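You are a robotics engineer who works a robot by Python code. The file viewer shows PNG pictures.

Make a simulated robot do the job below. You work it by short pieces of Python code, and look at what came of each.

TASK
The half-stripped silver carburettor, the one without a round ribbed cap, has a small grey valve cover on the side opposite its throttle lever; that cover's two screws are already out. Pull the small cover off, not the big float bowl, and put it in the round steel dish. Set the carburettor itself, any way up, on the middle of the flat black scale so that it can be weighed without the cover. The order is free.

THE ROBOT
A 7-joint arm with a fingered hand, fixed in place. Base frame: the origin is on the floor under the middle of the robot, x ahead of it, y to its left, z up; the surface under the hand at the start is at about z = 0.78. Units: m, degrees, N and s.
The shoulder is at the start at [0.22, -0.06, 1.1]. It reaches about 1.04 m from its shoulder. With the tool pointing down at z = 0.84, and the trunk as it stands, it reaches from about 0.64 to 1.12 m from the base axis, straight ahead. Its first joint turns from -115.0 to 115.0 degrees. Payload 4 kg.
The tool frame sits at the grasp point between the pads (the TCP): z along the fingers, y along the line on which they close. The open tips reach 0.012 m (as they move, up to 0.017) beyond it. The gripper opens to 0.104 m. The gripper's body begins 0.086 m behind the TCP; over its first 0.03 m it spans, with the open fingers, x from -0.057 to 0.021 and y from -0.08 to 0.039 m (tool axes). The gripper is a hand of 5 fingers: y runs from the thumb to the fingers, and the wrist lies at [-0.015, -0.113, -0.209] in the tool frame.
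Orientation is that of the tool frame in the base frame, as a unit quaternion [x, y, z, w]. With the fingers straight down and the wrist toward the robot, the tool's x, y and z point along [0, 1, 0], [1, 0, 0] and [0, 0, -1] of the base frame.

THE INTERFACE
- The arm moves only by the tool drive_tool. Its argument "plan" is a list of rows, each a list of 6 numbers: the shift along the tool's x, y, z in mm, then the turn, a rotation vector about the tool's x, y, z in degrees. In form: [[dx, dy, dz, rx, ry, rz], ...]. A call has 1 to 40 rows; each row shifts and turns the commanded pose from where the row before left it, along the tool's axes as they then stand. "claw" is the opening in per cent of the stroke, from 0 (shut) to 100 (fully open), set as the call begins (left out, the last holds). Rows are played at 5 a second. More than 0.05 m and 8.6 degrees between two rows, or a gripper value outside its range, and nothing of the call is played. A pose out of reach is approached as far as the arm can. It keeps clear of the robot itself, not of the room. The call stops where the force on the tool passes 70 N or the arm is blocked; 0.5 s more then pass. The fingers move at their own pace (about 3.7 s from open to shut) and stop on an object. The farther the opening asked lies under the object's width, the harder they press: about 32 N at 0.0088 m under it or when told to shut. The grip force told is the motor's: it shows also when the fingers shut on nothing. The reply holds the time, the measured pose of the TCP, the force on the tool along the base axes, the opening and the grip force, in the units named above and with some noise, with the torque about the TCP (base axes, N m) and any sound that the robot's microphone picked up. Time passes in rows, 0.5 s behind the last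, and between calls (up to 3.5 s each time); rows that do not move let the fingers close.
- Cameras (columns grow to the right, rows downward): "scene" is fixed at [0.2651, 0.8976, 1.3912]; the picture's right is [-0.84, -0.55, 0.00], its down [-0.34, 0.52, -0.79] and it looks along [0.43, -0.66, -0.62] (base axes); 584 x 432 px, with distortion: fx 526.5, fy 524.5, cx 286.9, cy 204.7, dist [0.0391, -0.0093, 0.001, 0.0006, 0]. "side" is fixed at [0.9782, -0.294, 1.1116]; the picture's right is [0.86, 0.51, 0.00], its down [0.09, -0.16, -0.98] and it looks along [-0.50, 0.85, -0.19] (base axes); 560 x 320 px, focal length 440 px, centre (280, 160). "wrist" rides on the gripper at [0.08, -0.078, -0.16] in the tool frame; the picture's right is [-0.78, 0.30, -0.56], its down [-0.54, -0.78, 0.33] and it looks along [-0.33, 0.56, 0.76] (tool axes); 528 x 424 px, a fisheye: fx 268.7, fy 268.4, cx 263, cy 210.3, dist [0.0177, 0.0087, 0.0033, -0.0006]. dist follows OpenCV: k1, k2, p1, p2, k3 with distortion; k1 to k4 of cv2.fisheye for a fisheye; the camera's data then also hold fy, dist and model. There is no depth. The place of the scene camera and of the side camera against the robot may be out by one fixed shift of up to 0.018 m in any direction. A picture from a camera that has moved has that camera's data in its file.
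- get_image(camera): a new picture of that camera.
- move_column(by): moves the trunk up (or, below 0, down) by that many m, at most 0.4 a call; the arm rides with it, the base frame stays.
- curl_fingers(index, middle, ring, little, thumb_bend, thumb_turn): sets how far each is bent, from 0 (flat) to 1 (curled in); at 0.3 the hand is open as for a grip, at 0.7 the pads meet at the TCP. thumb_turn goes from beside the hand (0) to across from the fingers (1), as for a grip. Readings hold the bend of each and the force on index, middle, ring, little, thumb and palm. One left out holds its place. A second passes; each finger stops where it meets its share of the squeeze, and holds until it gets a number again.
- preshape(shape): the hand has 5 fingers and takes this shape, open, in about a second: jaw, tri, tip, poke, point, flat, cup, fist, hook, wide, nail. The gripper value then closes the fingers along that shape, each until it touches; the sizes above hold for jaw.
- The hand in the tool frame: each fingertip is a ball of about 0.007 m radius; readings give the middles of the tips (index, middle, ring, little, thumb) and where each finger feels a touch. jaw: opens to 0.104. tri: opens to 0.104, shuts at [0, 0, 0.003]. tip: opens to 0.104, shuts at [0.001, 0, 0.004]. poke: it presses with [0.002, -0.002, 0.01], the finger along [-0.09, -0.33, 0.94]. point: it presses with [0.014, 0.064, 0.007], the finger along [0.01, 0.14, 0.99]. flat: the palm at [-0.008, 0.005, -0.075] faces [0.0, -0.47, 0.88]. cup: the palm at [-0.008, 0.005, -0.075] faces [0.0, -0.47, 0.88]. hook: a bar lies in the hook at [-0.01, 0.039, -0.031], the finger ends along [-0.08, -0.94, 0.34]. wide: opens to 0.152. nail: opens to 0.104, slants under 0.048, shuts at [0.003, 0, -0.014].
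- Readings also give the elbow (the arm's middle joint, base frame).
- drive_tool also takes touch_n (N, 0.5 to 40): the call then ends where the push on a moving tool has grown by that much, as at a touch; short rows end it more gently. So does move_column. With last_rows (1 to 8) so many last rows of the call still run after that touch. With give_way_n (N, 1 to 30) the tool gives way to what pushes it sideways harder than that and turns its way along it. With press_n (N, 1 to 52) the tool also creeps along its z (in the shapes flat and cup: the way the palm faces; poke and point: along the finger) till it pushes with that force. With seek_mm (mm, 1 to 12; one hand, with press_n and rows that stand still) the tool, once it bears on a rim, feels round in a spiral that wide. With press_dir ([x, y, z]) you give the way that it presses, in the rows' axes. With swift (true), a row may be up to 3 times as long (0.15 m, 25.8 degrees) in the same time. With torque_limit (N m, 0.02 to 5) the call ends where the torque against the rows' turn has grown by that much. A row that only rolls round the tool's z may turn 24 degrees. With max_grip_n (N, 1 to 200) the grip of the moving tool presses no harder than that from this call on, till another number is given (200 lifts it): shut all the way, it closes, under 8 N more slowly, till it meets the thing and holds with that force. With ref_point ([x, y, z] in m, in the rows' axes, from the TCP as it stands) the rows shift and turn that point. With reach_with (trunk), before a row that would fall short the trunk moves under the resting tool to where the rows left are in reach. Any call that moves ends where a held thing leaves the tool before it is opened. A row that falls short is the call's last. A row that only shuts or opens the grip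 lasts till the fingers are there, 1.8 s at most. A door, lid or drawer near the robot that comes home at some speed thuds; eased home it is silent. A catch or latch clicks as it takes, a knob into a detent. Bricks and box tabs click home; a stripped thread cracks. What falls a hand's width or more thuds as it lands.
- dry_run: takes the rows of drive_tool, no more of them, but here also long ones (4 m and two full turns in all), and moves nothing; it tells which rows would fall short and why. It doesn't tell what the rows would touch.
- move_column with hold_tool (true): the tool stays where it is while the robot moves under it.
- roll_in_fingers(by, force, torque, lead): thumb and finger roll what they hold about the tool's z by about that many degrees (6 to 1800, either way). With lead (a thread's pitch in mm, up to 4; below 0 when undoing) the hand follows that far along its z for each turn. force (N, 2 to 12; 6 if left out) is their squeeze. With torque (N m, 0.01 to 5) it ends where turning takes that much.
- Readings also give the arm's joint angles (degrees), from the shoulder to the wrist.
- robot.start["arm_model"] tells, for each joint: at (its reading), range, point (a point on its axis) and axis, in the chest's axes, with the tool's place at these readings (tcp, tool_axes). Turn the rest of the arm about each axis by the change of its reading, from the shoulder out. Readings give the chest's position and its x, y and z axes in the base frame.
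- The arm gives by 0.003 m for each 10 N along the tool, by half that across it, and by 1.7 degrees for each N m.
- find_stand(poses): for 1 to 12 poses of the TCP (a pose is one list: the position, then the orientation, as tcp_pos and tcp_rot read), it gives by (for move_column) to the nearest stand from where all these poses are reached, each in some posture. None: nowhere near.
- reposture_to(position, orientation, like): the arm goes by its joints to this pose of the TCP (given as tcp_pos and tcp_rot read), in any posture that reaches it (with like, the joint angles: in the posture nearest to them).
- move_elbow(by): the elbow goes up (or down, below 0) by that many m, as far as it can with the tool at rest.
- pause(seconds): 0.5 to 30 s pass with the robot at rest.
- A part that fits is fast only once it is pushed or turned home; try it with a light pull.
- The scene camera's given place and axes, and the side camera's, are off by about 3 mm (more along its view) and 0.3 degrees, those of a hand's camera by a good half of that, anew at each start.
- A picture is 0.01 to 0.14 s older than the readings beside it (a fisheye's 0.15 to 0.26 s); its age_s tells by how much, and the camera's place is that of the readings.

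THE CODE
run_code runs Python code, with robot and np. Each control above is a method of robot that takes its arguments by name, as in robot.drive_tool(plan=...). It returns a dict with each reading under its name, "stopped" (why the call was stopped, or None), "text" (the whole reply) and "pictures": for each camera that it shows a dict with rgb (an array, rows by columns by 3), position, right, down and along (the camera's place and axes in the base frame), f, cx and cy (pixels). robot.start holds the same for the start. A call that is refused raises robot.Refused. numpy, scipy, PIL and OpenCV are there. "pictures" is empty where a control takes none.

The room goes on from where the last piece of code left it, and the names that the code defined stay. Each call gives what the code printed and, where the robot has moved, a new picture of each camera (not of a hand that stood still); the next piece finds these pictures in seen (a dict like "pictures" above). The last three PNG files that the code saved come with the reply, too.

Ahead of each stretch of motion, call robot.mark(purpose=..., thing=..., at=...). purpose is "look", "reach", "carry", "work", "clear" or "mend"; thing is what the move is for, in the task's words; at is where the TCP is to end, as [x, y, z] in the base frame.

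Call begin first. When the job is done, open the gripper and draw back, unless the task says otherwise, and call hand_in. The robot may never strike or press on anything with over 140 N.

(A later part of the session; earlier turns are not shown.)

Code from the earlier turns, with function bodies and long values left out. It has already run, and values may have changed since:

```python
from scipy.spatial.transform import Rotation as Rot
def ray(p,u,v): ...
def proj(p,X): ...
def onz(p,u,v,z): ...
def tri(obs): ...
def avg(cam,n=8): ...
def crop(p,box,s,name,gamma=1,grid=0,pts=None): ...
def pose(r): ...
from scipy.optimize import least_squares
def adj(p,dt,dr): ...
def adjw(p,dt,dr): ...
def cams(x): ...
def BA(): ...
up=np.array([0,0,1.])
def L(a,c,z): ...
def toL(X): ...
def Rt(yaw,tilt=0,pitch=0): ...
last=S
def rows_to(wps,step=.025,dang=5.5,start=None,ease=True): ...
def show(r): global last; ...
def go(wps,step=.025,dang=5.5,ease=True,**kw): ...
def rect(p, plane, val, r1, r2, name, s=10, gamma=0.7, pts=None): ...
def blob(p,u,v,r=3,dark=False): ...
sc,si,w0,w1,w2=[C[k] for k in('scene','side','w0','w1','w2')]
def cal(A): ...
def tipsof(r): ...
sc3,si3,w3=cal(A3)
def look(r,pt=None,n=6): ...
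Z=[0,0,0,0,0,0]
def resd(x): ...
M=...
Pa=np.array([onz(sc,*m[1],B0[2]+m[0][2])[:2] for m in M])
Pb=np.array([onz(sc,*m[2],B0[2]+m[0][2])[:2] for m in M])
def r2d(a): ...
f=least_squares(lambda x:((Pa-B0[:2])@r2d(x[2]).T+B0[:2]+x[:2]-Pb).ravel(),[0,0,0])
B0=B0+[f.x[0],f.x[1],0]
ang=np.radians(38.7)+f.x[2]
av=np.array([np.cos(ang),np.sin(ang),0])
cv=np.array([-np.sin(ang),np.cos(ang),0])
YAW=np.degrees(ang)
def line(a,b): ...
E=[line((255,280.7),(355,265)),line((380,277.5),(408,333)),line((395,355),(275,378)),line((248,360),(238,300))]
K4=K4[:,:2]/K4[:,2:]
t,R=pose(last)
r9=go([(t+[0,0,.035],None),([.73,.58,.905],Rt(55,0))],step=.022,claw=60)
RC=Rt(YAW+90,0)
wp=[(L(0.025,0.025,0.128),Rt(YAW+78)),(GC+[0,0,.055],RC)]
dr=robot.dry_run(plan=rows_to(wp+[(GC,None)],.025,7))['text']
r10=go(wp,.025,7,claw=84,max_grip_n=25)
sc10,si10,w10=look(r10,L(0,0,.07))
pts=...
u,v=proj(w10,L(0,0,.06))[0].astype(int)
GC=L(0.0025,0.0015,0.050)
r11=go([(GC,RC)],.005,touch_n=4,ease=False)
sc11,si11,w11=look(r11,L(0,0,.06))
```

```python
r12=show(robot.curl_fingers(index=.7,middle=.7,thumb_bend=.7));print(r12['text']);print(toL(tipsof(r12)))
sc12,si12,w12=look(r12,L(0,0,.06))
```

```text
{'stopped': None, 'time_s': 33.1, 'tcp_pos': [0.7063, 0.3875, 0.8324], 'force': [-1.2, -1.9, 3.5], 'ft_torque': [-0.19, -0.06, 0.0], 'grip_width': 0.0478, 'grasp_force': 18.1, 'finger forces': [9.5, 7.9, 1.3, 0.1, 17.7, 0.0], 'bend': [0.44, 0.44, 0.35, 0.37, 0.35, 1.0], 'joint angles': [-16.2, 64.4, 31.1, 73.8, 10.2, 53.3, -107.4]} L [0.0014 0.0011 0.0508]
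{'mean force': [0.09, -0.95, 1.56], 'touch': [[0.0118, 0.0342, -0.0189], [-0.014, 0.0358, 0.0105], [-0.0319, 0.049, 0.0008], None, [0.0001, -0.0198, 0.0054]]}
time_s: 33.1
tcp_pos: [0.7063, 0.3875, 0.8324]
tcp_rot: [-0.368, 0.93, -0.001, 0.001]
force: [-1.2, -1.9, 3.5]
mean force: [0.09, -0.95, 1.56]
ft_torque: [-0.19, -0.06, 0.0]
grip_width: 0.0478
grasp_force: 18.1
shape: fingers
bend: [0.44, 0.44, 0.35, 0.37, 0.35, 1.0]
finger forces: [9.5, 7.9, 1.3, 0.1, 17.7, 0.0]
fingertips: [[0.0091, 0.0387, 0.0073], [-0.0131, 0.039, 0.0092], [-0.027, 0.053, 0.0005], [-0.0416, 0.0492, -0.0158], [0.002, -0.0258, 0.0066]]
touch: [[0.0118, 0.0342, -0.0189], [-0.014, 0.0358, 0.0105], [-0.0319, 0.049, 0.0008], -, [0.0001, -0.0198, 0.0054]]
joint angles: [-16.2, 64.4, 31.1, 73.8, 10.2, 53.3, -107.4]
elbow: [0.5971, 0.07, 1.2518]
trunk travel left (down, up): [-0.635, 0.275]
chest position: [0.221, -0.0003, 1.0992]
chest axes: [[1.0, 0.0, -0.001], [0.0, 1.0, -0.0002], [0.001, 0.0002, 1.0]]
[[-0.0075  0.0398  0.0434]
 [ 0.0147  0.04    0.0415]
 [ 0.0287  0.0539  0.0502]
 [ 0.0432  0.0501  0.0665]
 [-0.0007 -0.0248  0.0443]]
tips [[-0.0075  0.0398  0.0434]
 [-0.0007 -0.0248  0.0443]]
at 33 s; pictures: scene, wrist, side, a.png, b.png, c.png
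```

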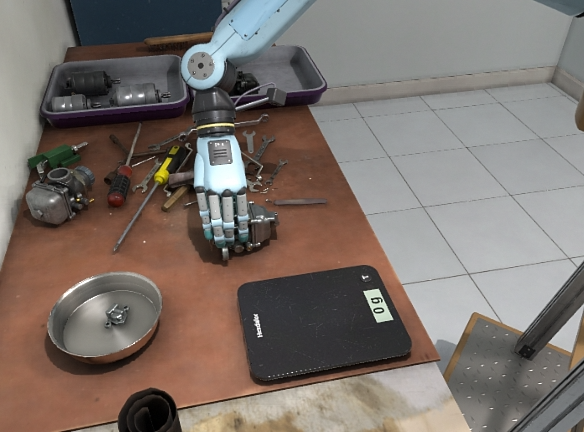

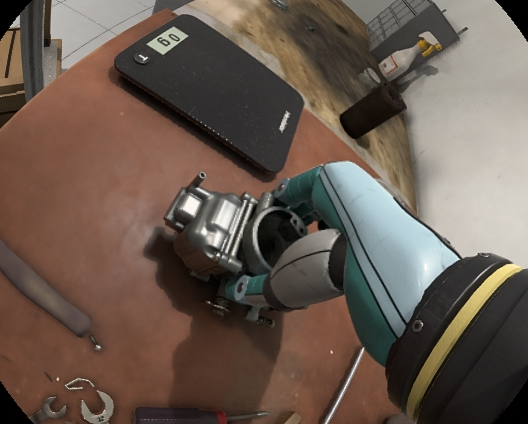

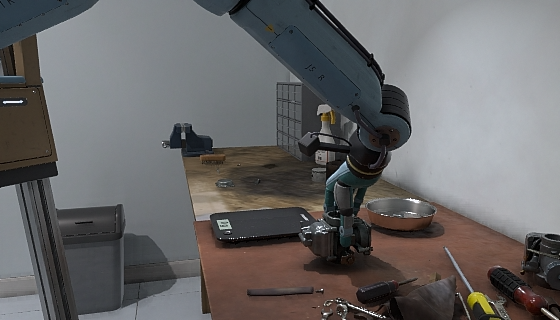

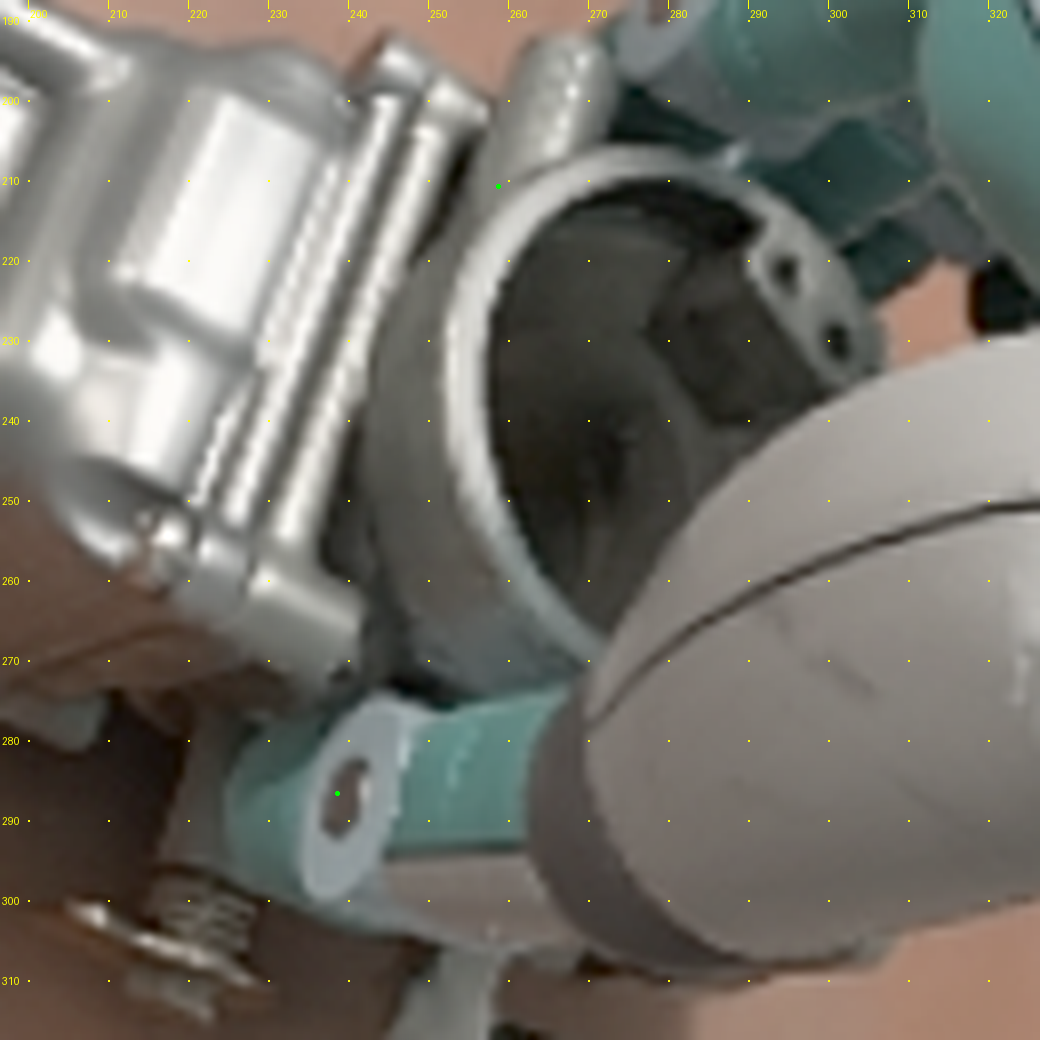

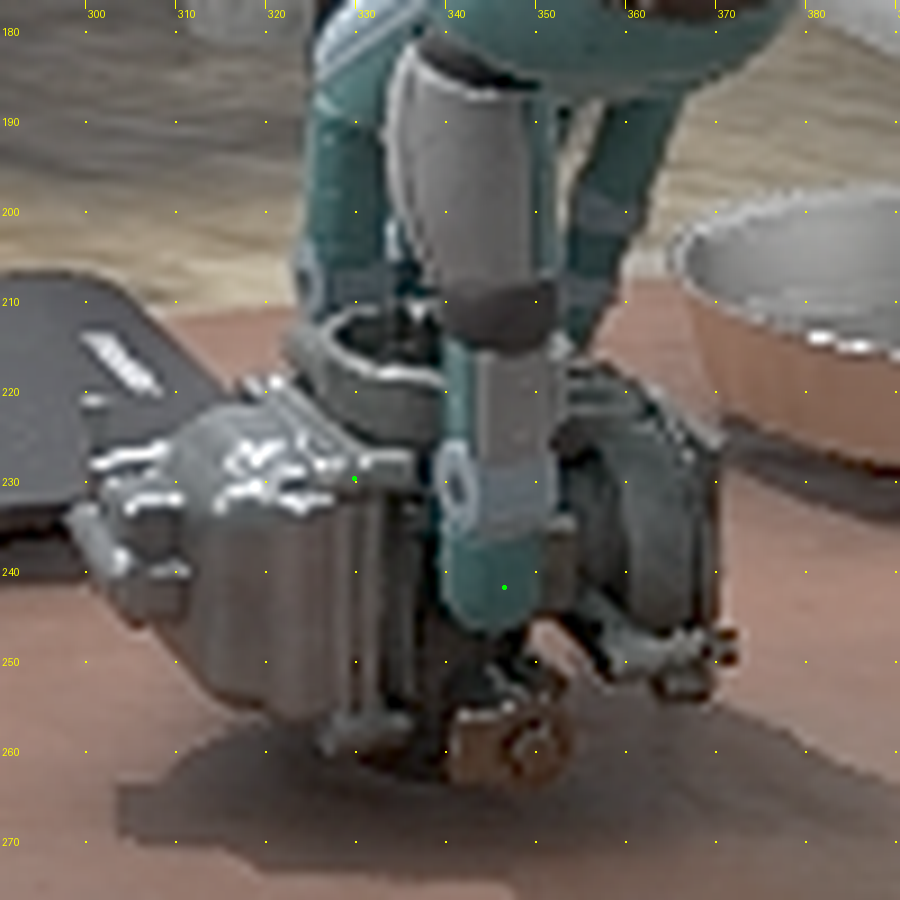

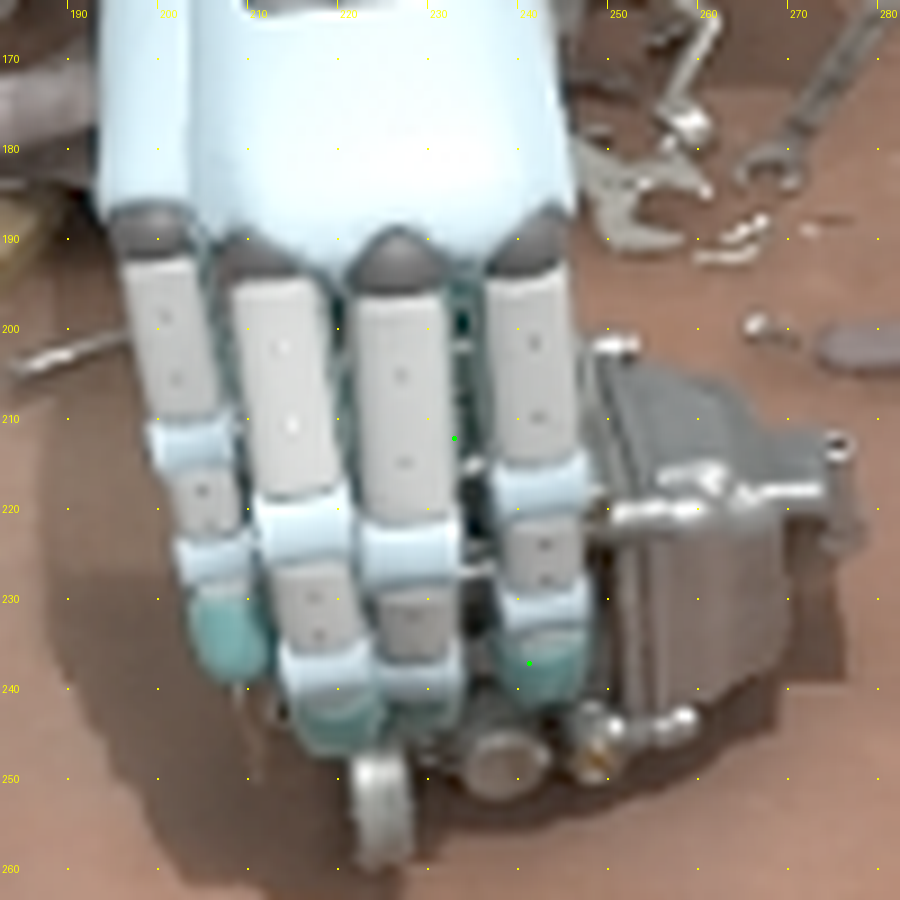

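```python
robot.mark(purpose='carry',thing='carburettor',at=[.507,.459,.851])
t,R=pose(last);du=R.T@up
r13=show(robot.drive_tool(plan=[[*(du*k),0,0,0] for k in(1.5,3,4,4,2.5)]));print(r13['fingertips'])
sc13,si13,w13=look(r13,L(0,0,.07))
```

```text
{'stopped': None, 'time_s': 34.5, 'tcp_pos': [0.7066, 0.3899, 0.8459], 'force': [0.0, 0.8, -3.4], 'ft_torque': [0.0, -0.04, 0.04], 'grip_width': 0.0463, 'grasp_force': 19.8, 'finger forces': [7.9, 7.7, 2.6, 0.1, 21.1, 0.0], 'bend': [0.44, 0.43, 0.35, 0.37, 0.35, 1.0], 'joint angles': [-16.5, 63.1, 30.5, 73.8, 11.9, 54.4, -107.8]} L [0.0033 0.0026 0.0643]
{'touch': [[0.0086, 0.0319, 0.0076], [-0.0126, 0.0353, 0.0091], [-0.0301, 0.0508, 0.0002], None, [-0.0013, -0.0188, 0.0016]], "joints allow a turn about the tool's z of": [360.0, -100.0]}
[[0.0088, 0.0364, 0.0067], [-0.0133, 0.04, 0.0094], [-0.027, 0.053, 0.0005], [-0.0416, 0.0492, -0.0158], [-0.0017, -0.0222, 0.0058]]
tips [[-0.0054  0.039   0.0578]
 [ 0.005  -0.0196  0.0584]]
at 35 s; pictures: scene, wrist, side, a.png, b.png, c.png
```

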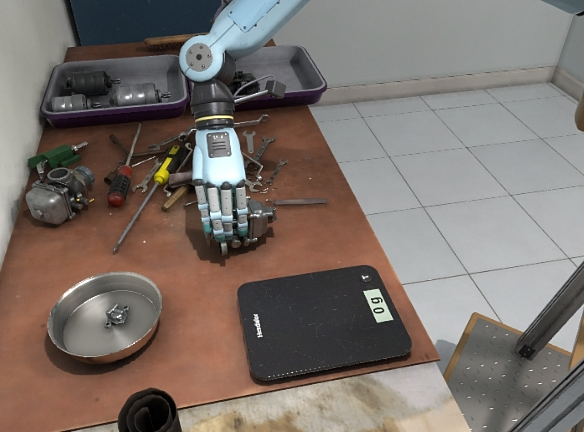

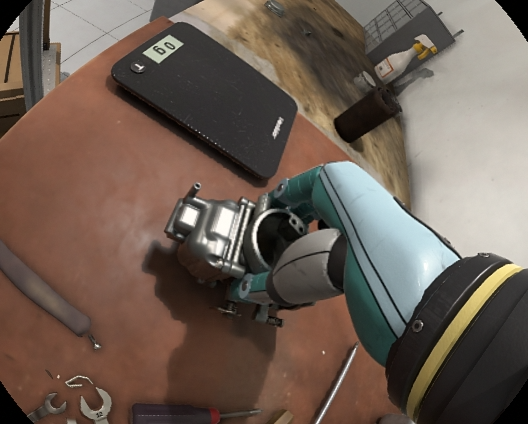

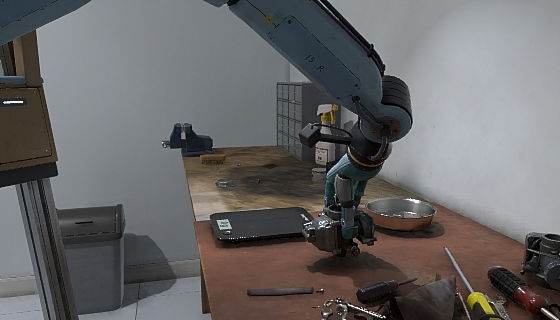

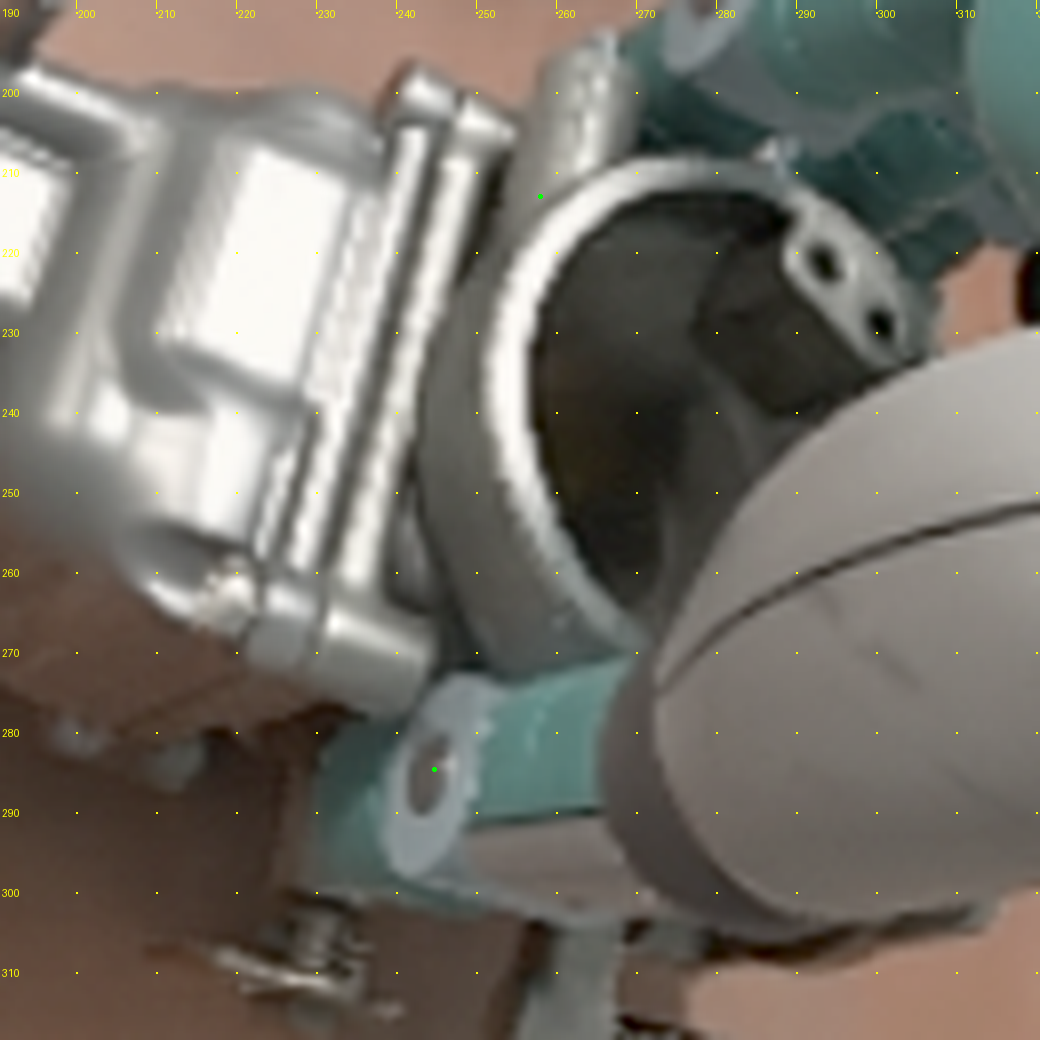

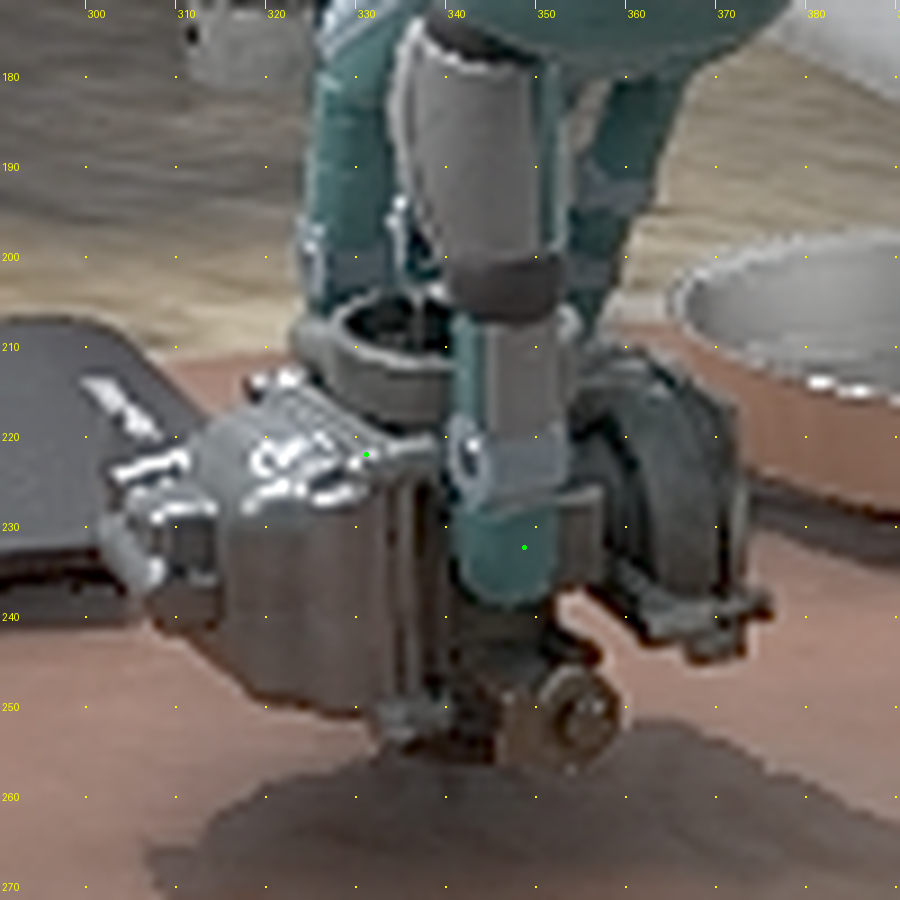

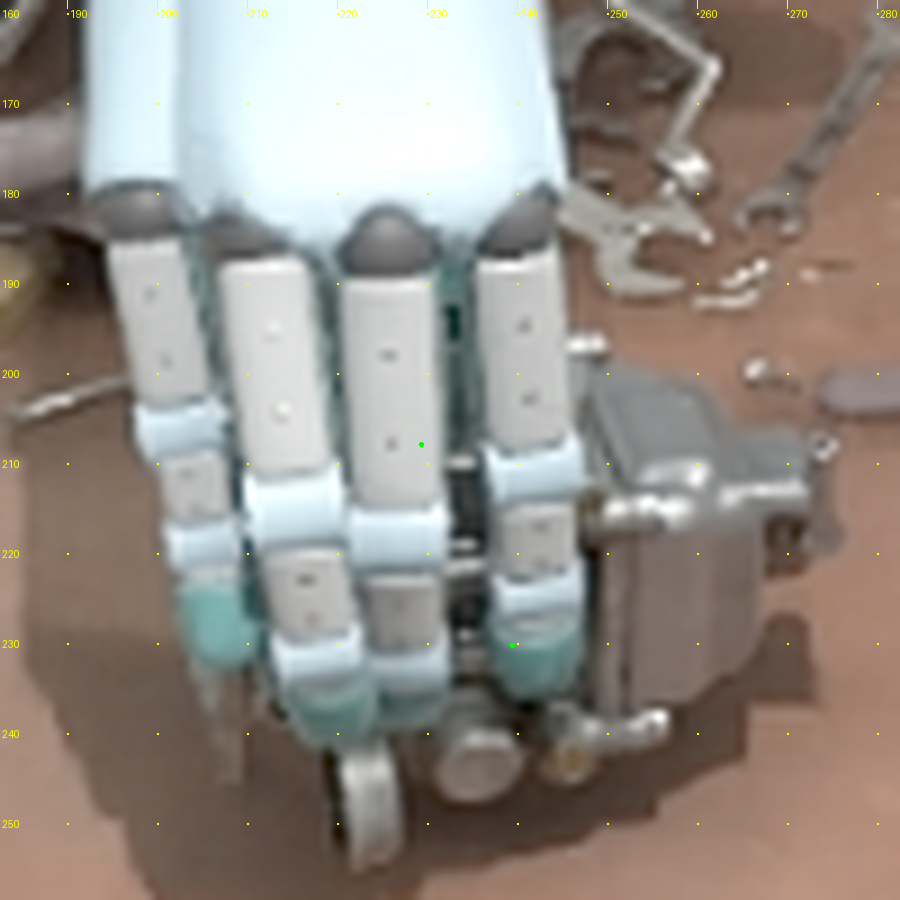

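```python
FT=[((.0102,.016,.0834),'w',(299.7,239),(300.5,229)),((.0034,.0194,.0835),'w',(293.7,230),(293.5,221)),
((-.0646,.0199,.0717),'w',blob(w11,202,180,2,True),blob(w13,197,186,2,True)),((-.0646,.0199,.0717),'c',(274.5,212),(274,208)),
((-.002,-.04,.016),'s',(348.8,261.5),(355,251.3)),((-.0165,.0307,.0142),'c',(247,246.3),(245.3,243)),((0,.032,.0174),'c',(237,246.3),(235.6,243.3)),
((.038,-.04,.03),'s',(372,250),(375,239)),((-.073,.005,.05),'s',(300,234.5),(302.5,230.5)),((-.025,-.023,.07),'c',(250,200.3),(247.3,196.5)),
((-.025,-.023,.07),'w',(225.5,266),(231.5,266.5)),((-.031,.026,.07),'w',(245.5,200.5),(243,199)),((-.028,.026,.07),'s',(321,219.7),(321,214)),((-.027,-.023,.017),'s',(331.5,258.5),(336,251.5))]
print(FT[2])
old={'w':w11,'c':sc11,'s':si11};new={'w':w13,'c':sc13,'s':si13}
def rs(x):
    Q=Rot.from_rotvec(x[3:]);r=[]
    for X,k,a,b in FT:
        P0=L(*X);P1=Q.apply(P0-B0)+B0+x[:3]
        r.append(proj(new[k],P1)[0]-proj(old[k],P0)[0]-(np.array(b)-a))
    return np.ravel(r)
f=least_squares(rs,np.zeros(6),x_scale=[.001]*3+[.02]*3,loss='soft_l1');Q=Rot.from_rotvec(f.x[3:]);Bn=B0+f.x[:3]
print(toL(Bn),np.degrees([f.x[3:]@av,f.x[3:]@cv,f.x[5]]),f.fun.round(1))
t,R=pose(last)
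upc=Q.apply(up);ax=np.cross(upc,up);Lev=Rot.from_rotvec(ax/np.linalg.norm(ax)*np.arccos(upc@up)).as_matrix()
Yw=Rot.from_euler('z',-8,degrees=True).as_matrix()
RP=Yw@Lev@R
ctr_t=R.T@(Q.apply(-0.008*av+0.002*cv)+Bn-t) # point on the base plane under the middle of the body
SCL=np.array([.5005,.4603,.7997])
TP=SCL-RP@ctr_t;print(ctr_t,TP,RP)
wp=[(t+[-.008,.003,.025],None),((t+TP)/2*[1,1,0]+[0,0,.892],Rot.from_euler('z',-4,degrees=True).as_matrix()@Lev@R),(TP+[.012,-.004,.030],RP),(TP+[0,0,.010],RP)]
print(robot.dry_run(plan=rows_to(wp+[(TP,RP)],.014,3))['text'])
```

```text
((-0.0646, 0.0199, 0.0717), 'w', (np.float64(201.84), np.float64(179.12)), (np.float64(197.06), np.float64(185.18)))
[0.0081 0.0086 0.0135] [ 1.0252 -4.4414  7.1503] [-0.4  0.4 -0.5  0.5 -0.   0.2 -0.2 -0.6 -1.1  0.3 -0.3  0.3 -0.3  0.1 -0.1 -1.4  0.3 -0.2 -0.9  0.3  0.2 -0.8 -0.3  0.  -0.6 -1.1  0.3 -0.9]
[0.0034 0.0067 0.0514] [0.5098 0.4598 0.8508] [[-0.814  -0.5786 -0.0518]
 [-0.5758  0.8154 -0.0592]
 [ 0.0765 -0.0183 -0.9969]]
every row is in reach
fingertips at the last pose, as now bent (base frame): [[0.48, 0.484, 0.843], [0.497, 0.5, 0.84], [0.5, 0.518, 0.847], [0.515, 0.526, 0.862], [0.523, 0.441, 0.845]]
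at 35 s; pictures: scene, wrist, side
```

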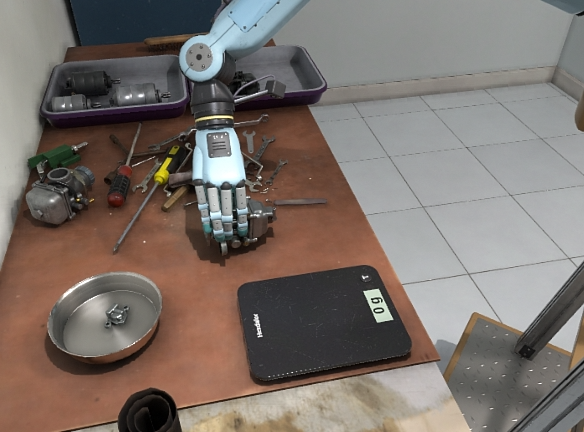

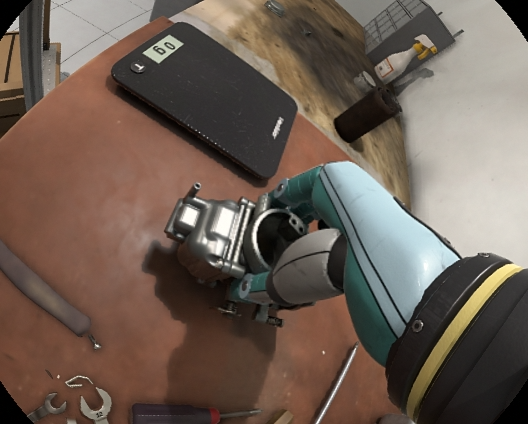

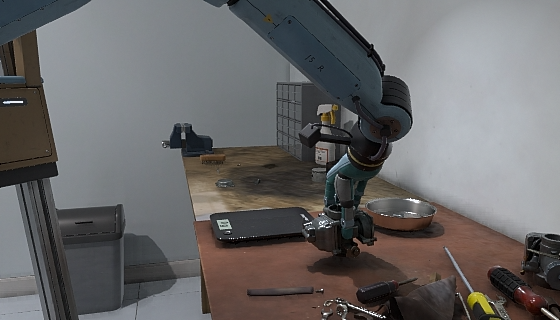

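```python
robot.mark(purpose='carry',thing='carburettor',at=TP.tolist())
r14=go(wp,.017,3);print(r14['fingertips'])
sc14,si14,w14=look(r14)
u,v=proj(w13,L(0,0,.07))[0].astype(int);crop(w14,(u-65,v-65,u+65,v+65),8,'a.png',.6,10)
```

```text
{'stopped': None, 'time_s': 38.5, 'tcp_pos': [0.5094, 0.4581, 0.8596], 'force': [1.0, 0.0, -3.5], 'ft_torque': [-0.02, 0.0, 0.01], 'grip_width': 0.0459, 'grasp_force': 19.6, 'finger forces': [7.9, 7.7, 2.8, 0.0, 21.1, 0.0], 'bend': [0.44, 0.43, 0.35, 0.37, 0.35, 1.0], 'joint angles': [-26.9, 52.4, 33.2, 98.1, 19.2, 31.7, -92.4]} L [-0.0931  0.1877  0.078 ]
{'touch': [[0.0095, 0.0326, 0.0067], [-0.0127, 0.0349, 0.0086], [-0.0295, 0.0525, -0.0002], None, [-0.0009, -0.0196, 0.0021]], "joints allow a turn about the tool's z of": [360.0, -150.0]}
[[0.0088, 0.0364, 0.0067], [-0.0133, 0.04, 0.0094], [-0.027, 0.053, 0.0005], [-0.0416, 0.0492, -0.0158], [-0.0017, -0.0222, 0.0058]]
tips [[-0.0972  0.2249  0.0712]
 [-0.095   0.1654  0.0726]]
at 39 s; pictures: scene, wrist, side, b.png, c.png, a.png
```

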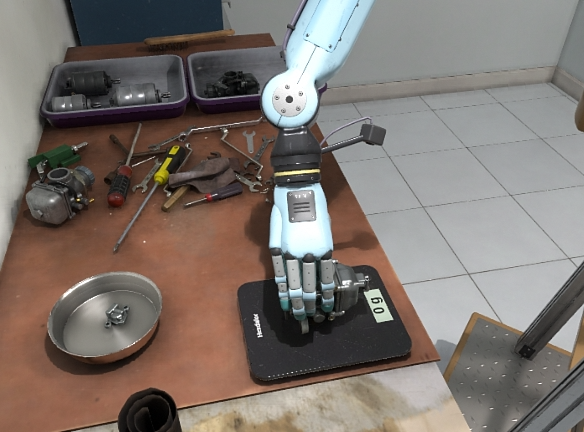

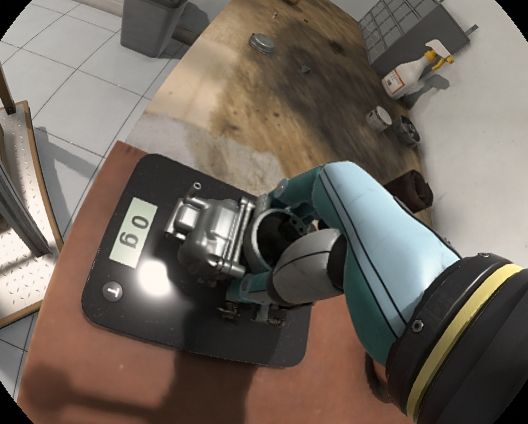

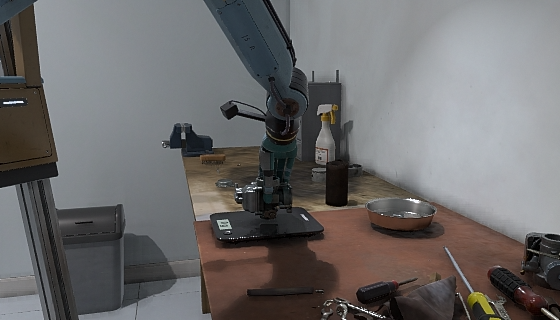

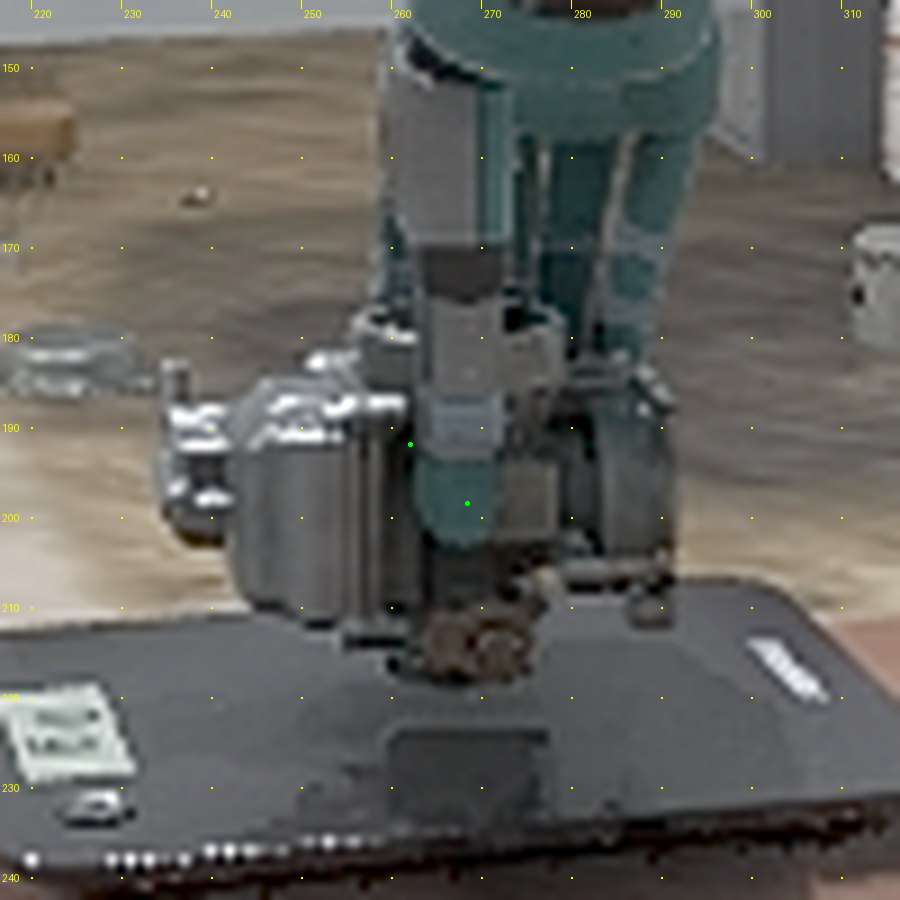

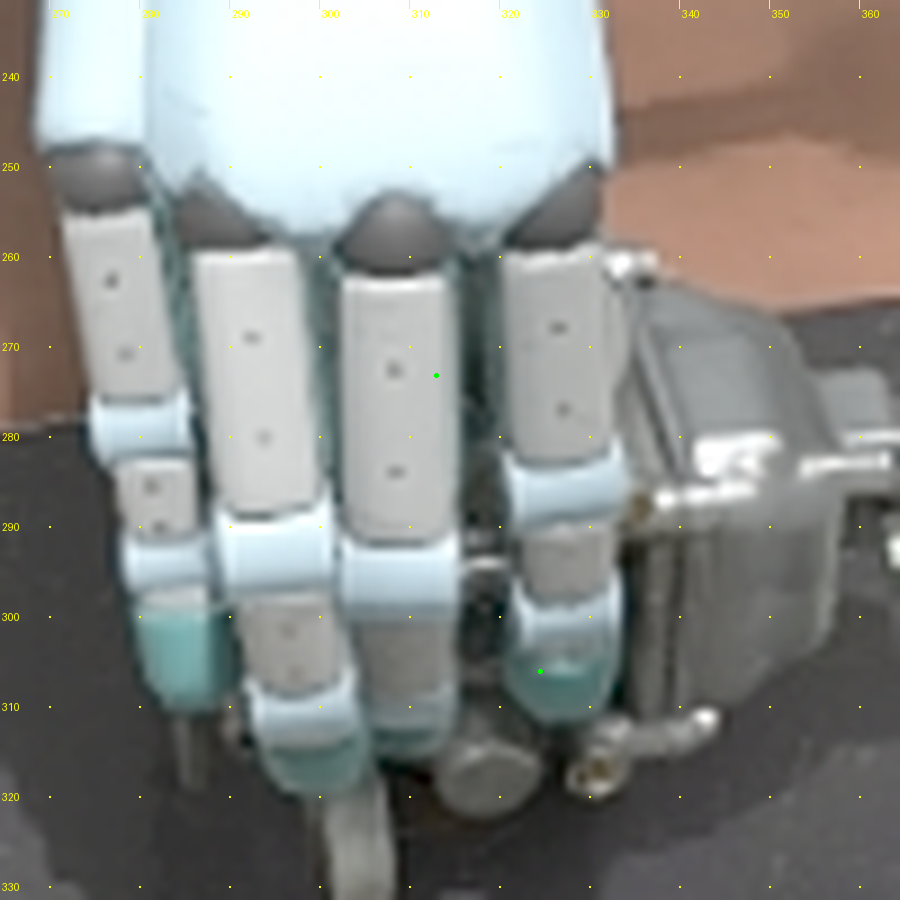

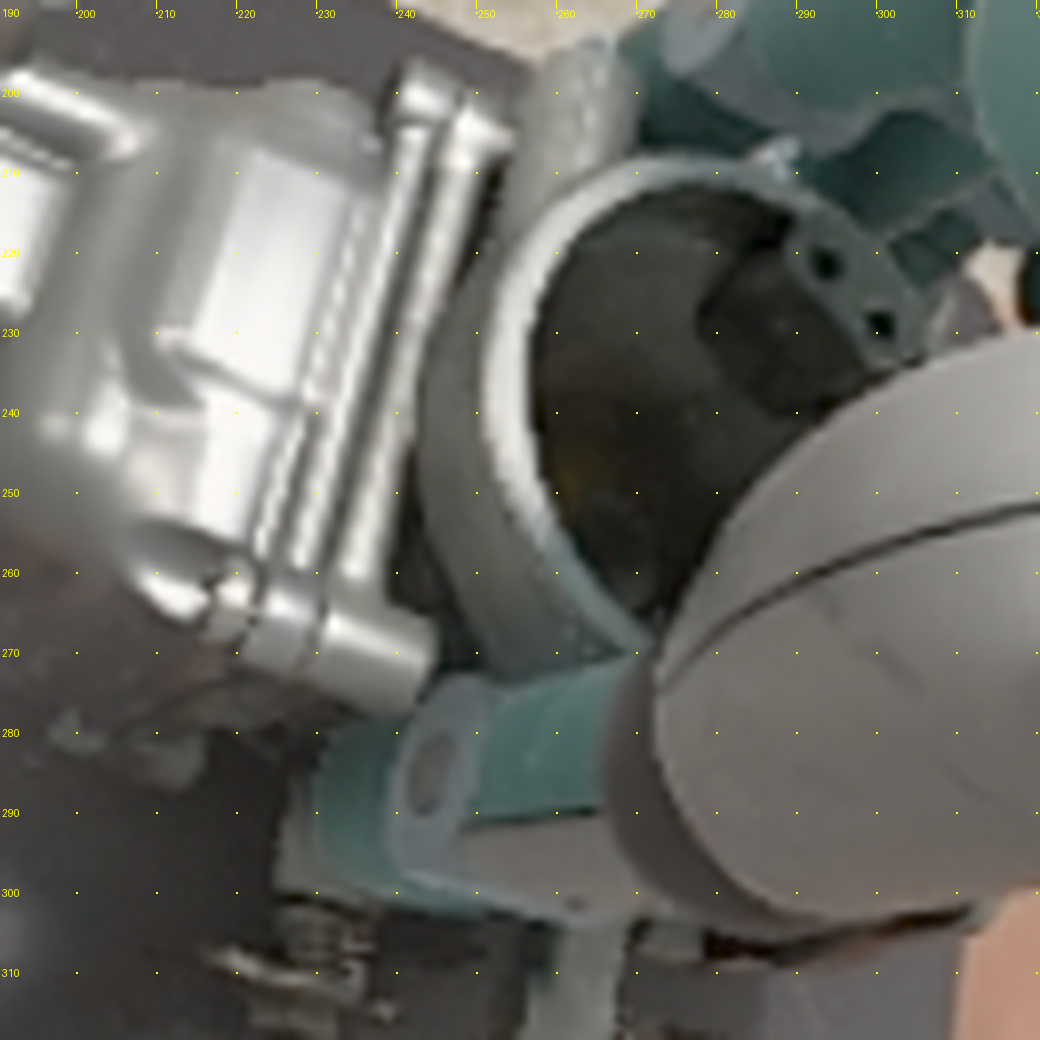

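```python
t,R=pose(last);dn=R.T@(-up)
r15=show(robot.drive_tool(plan=[[*(dn*k),0,0,0] for k in(2,2.5,2,1.5,1,1,1,1,1,1,1)],touch_n=3.5))
sc15,si15,w15=look(r15)
```

```text
{'stopped': "stopped in row 7: the force on the tool changed by as much as was asked; the commanded pose now lies on the row's line, as far along as the tool got", 'time_s': 40.5, 'tcp_pos': [0.5105, 0.4599, 0.8516], 'force': [0.1, -0.3, -1.9], 'ft_torque': [0.0, -0.01, -0.01], 'grip_width': 0.0457, 'grasp_force': 20.0, 'finger forces': [7.9, 7.7, 2.9, 0.0, 21.2, 0.0], 'bend': [0.44, 0.43, 0.35, 0.37, 0.35, 1.0], 'joint angles': [-26.9, 53.5, 33.2, 97.9, 19.0, 30.9, -92.7]} L [-0.091   0.1882  0.07  ]
{'touch': [[0.009, 0.0319, 0.007], [-0.0129, 0.0351, 0.0085], [-0.0301, 0.0522, -0.0008], None, [-0.0011, -0.0189, 0.0021]], "joints allow a turn about the tool's z of": [360.0, -150.0], 'stopped in row 7': "the force on the tool changed by as much as was asked; the commanded pose now lies on the row's line, as far along as the tool got"}
tips [[-0.0952  0.2254  0.0632]
 [-0.0929  0.1659  0.0646]]
at 40 s; pictures: scene, wrist, side, a.png, b.png, c.png
```

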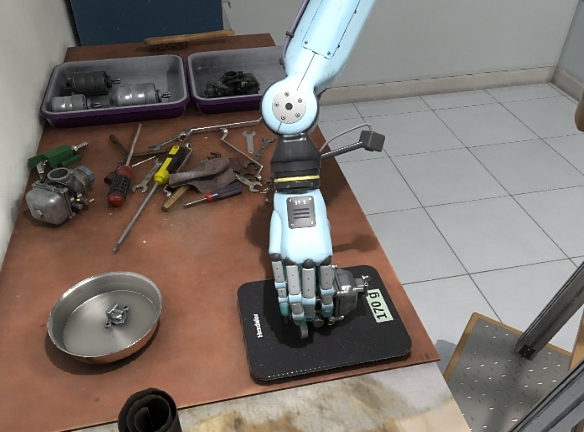

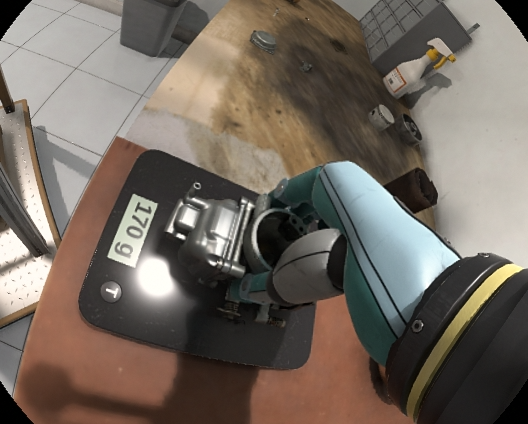

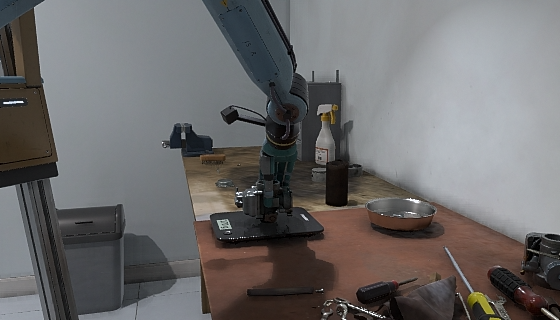

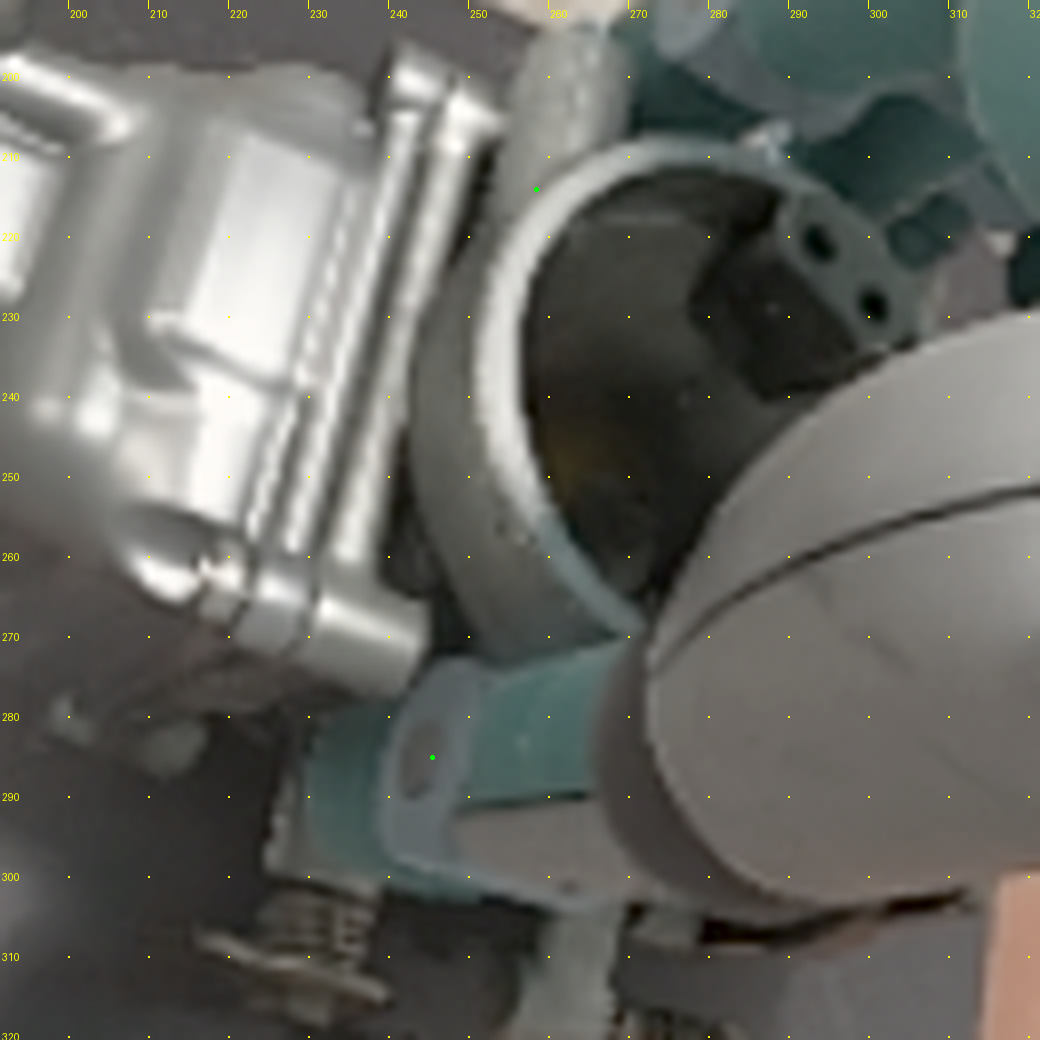

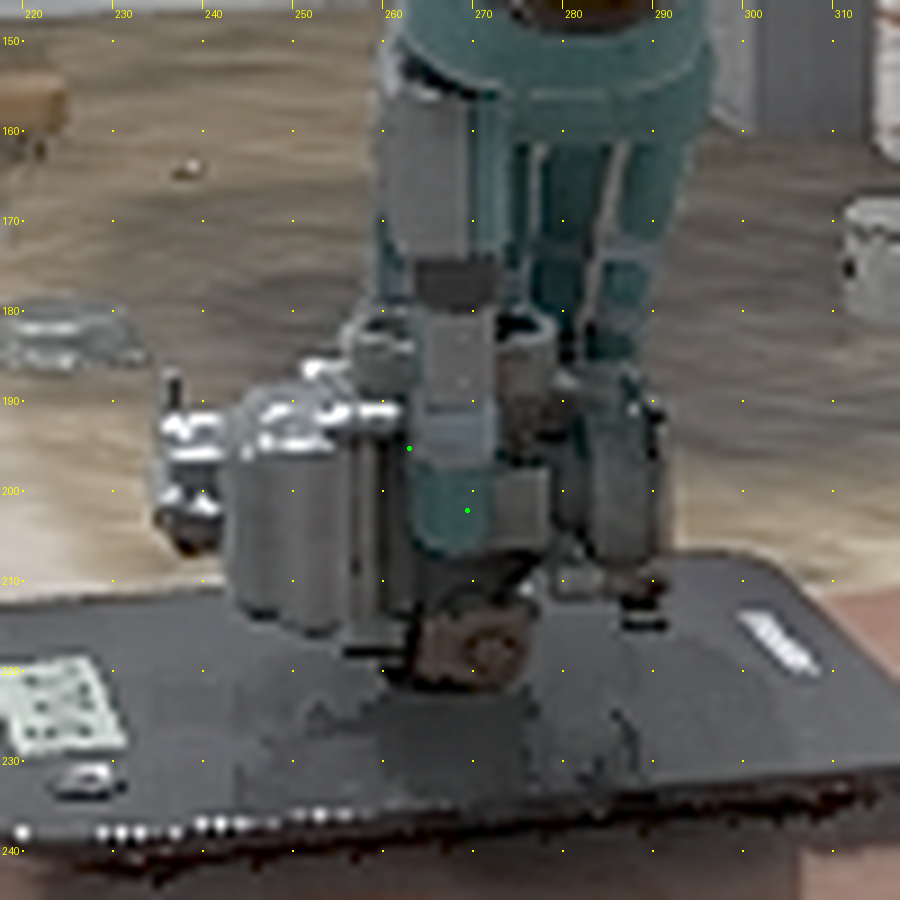

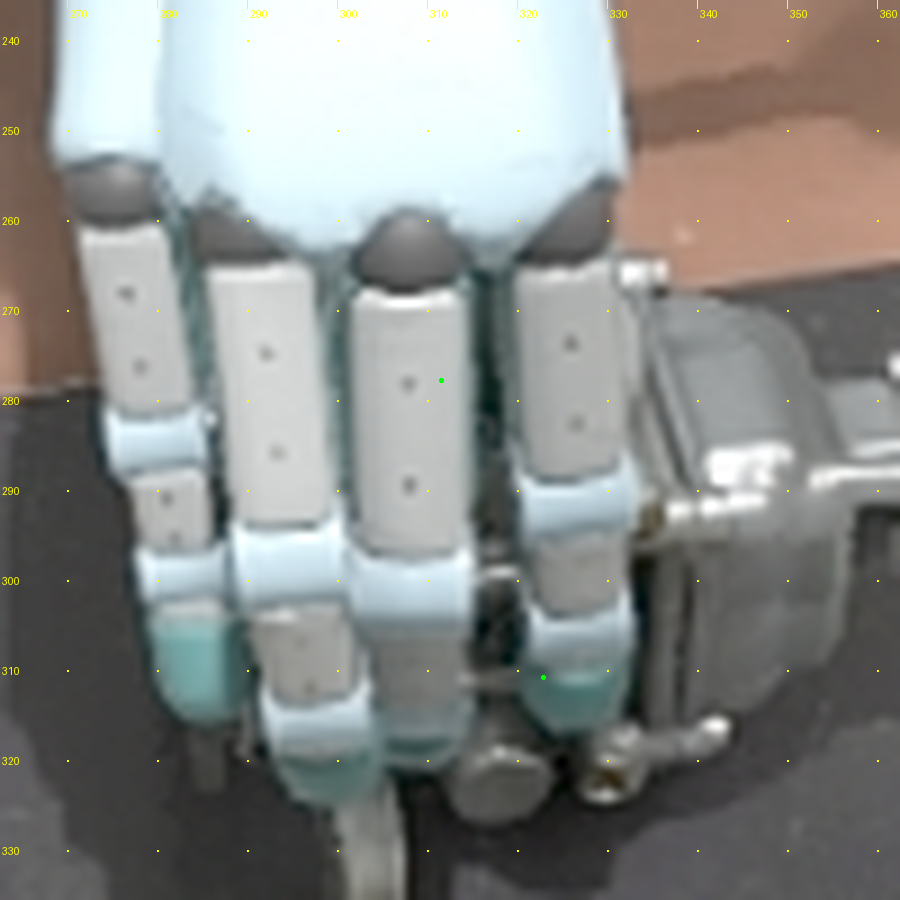

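```python
robot.mark(purpose='clear',thing='carburettor',at=[.55,.40,.99])
r16=show(robot.curl_fingers(index=.28,middle=.28,ring=.26,little=.28,thumb_bend=.27));print(r16['fingertips'])
sc16,si16,w16=look(r16)
```

```text
{'stopped': None, 'time_s': 41.9, 'tcp_pos': [0.5103, 0.4599, 0.8512], 'force': [0.2, 0.3, 0.3], 'ft_torque': [-0.01, 0.03, 0.01], 'grip_width': 0.1073, 'grasp_force': 0.1, 'finger forces': [0.0, 0.0, 0.0, 0.1, 0.0, 0.0], 'bend': [0.28, 0.28, 0.26, 0.31, 0.23, 1.0], 'joint angles': [-27.0, 53.5, 33.2, 97.9, 18.9, 31.0, -92.6]} L [-0.0912  0.1884  0.0696]
{'mean force': [-0.2, -0.09, -0.19]}
[[0.0064, 0.0616, 0.0014], [-0.0106, 0.0635, 0.0036], [-0.028, 0.0661, -0.0019], [-0.0436, 0.0561, -0.0189], [-0.0108, -0.059, 0.0]]
tips [[-0.089   0.2502  0.0673]
 [-0.0888  0.1284  0.0701]]
at 42 s; pictures: scene, wrist, side, a.png, b.png, c.png
```

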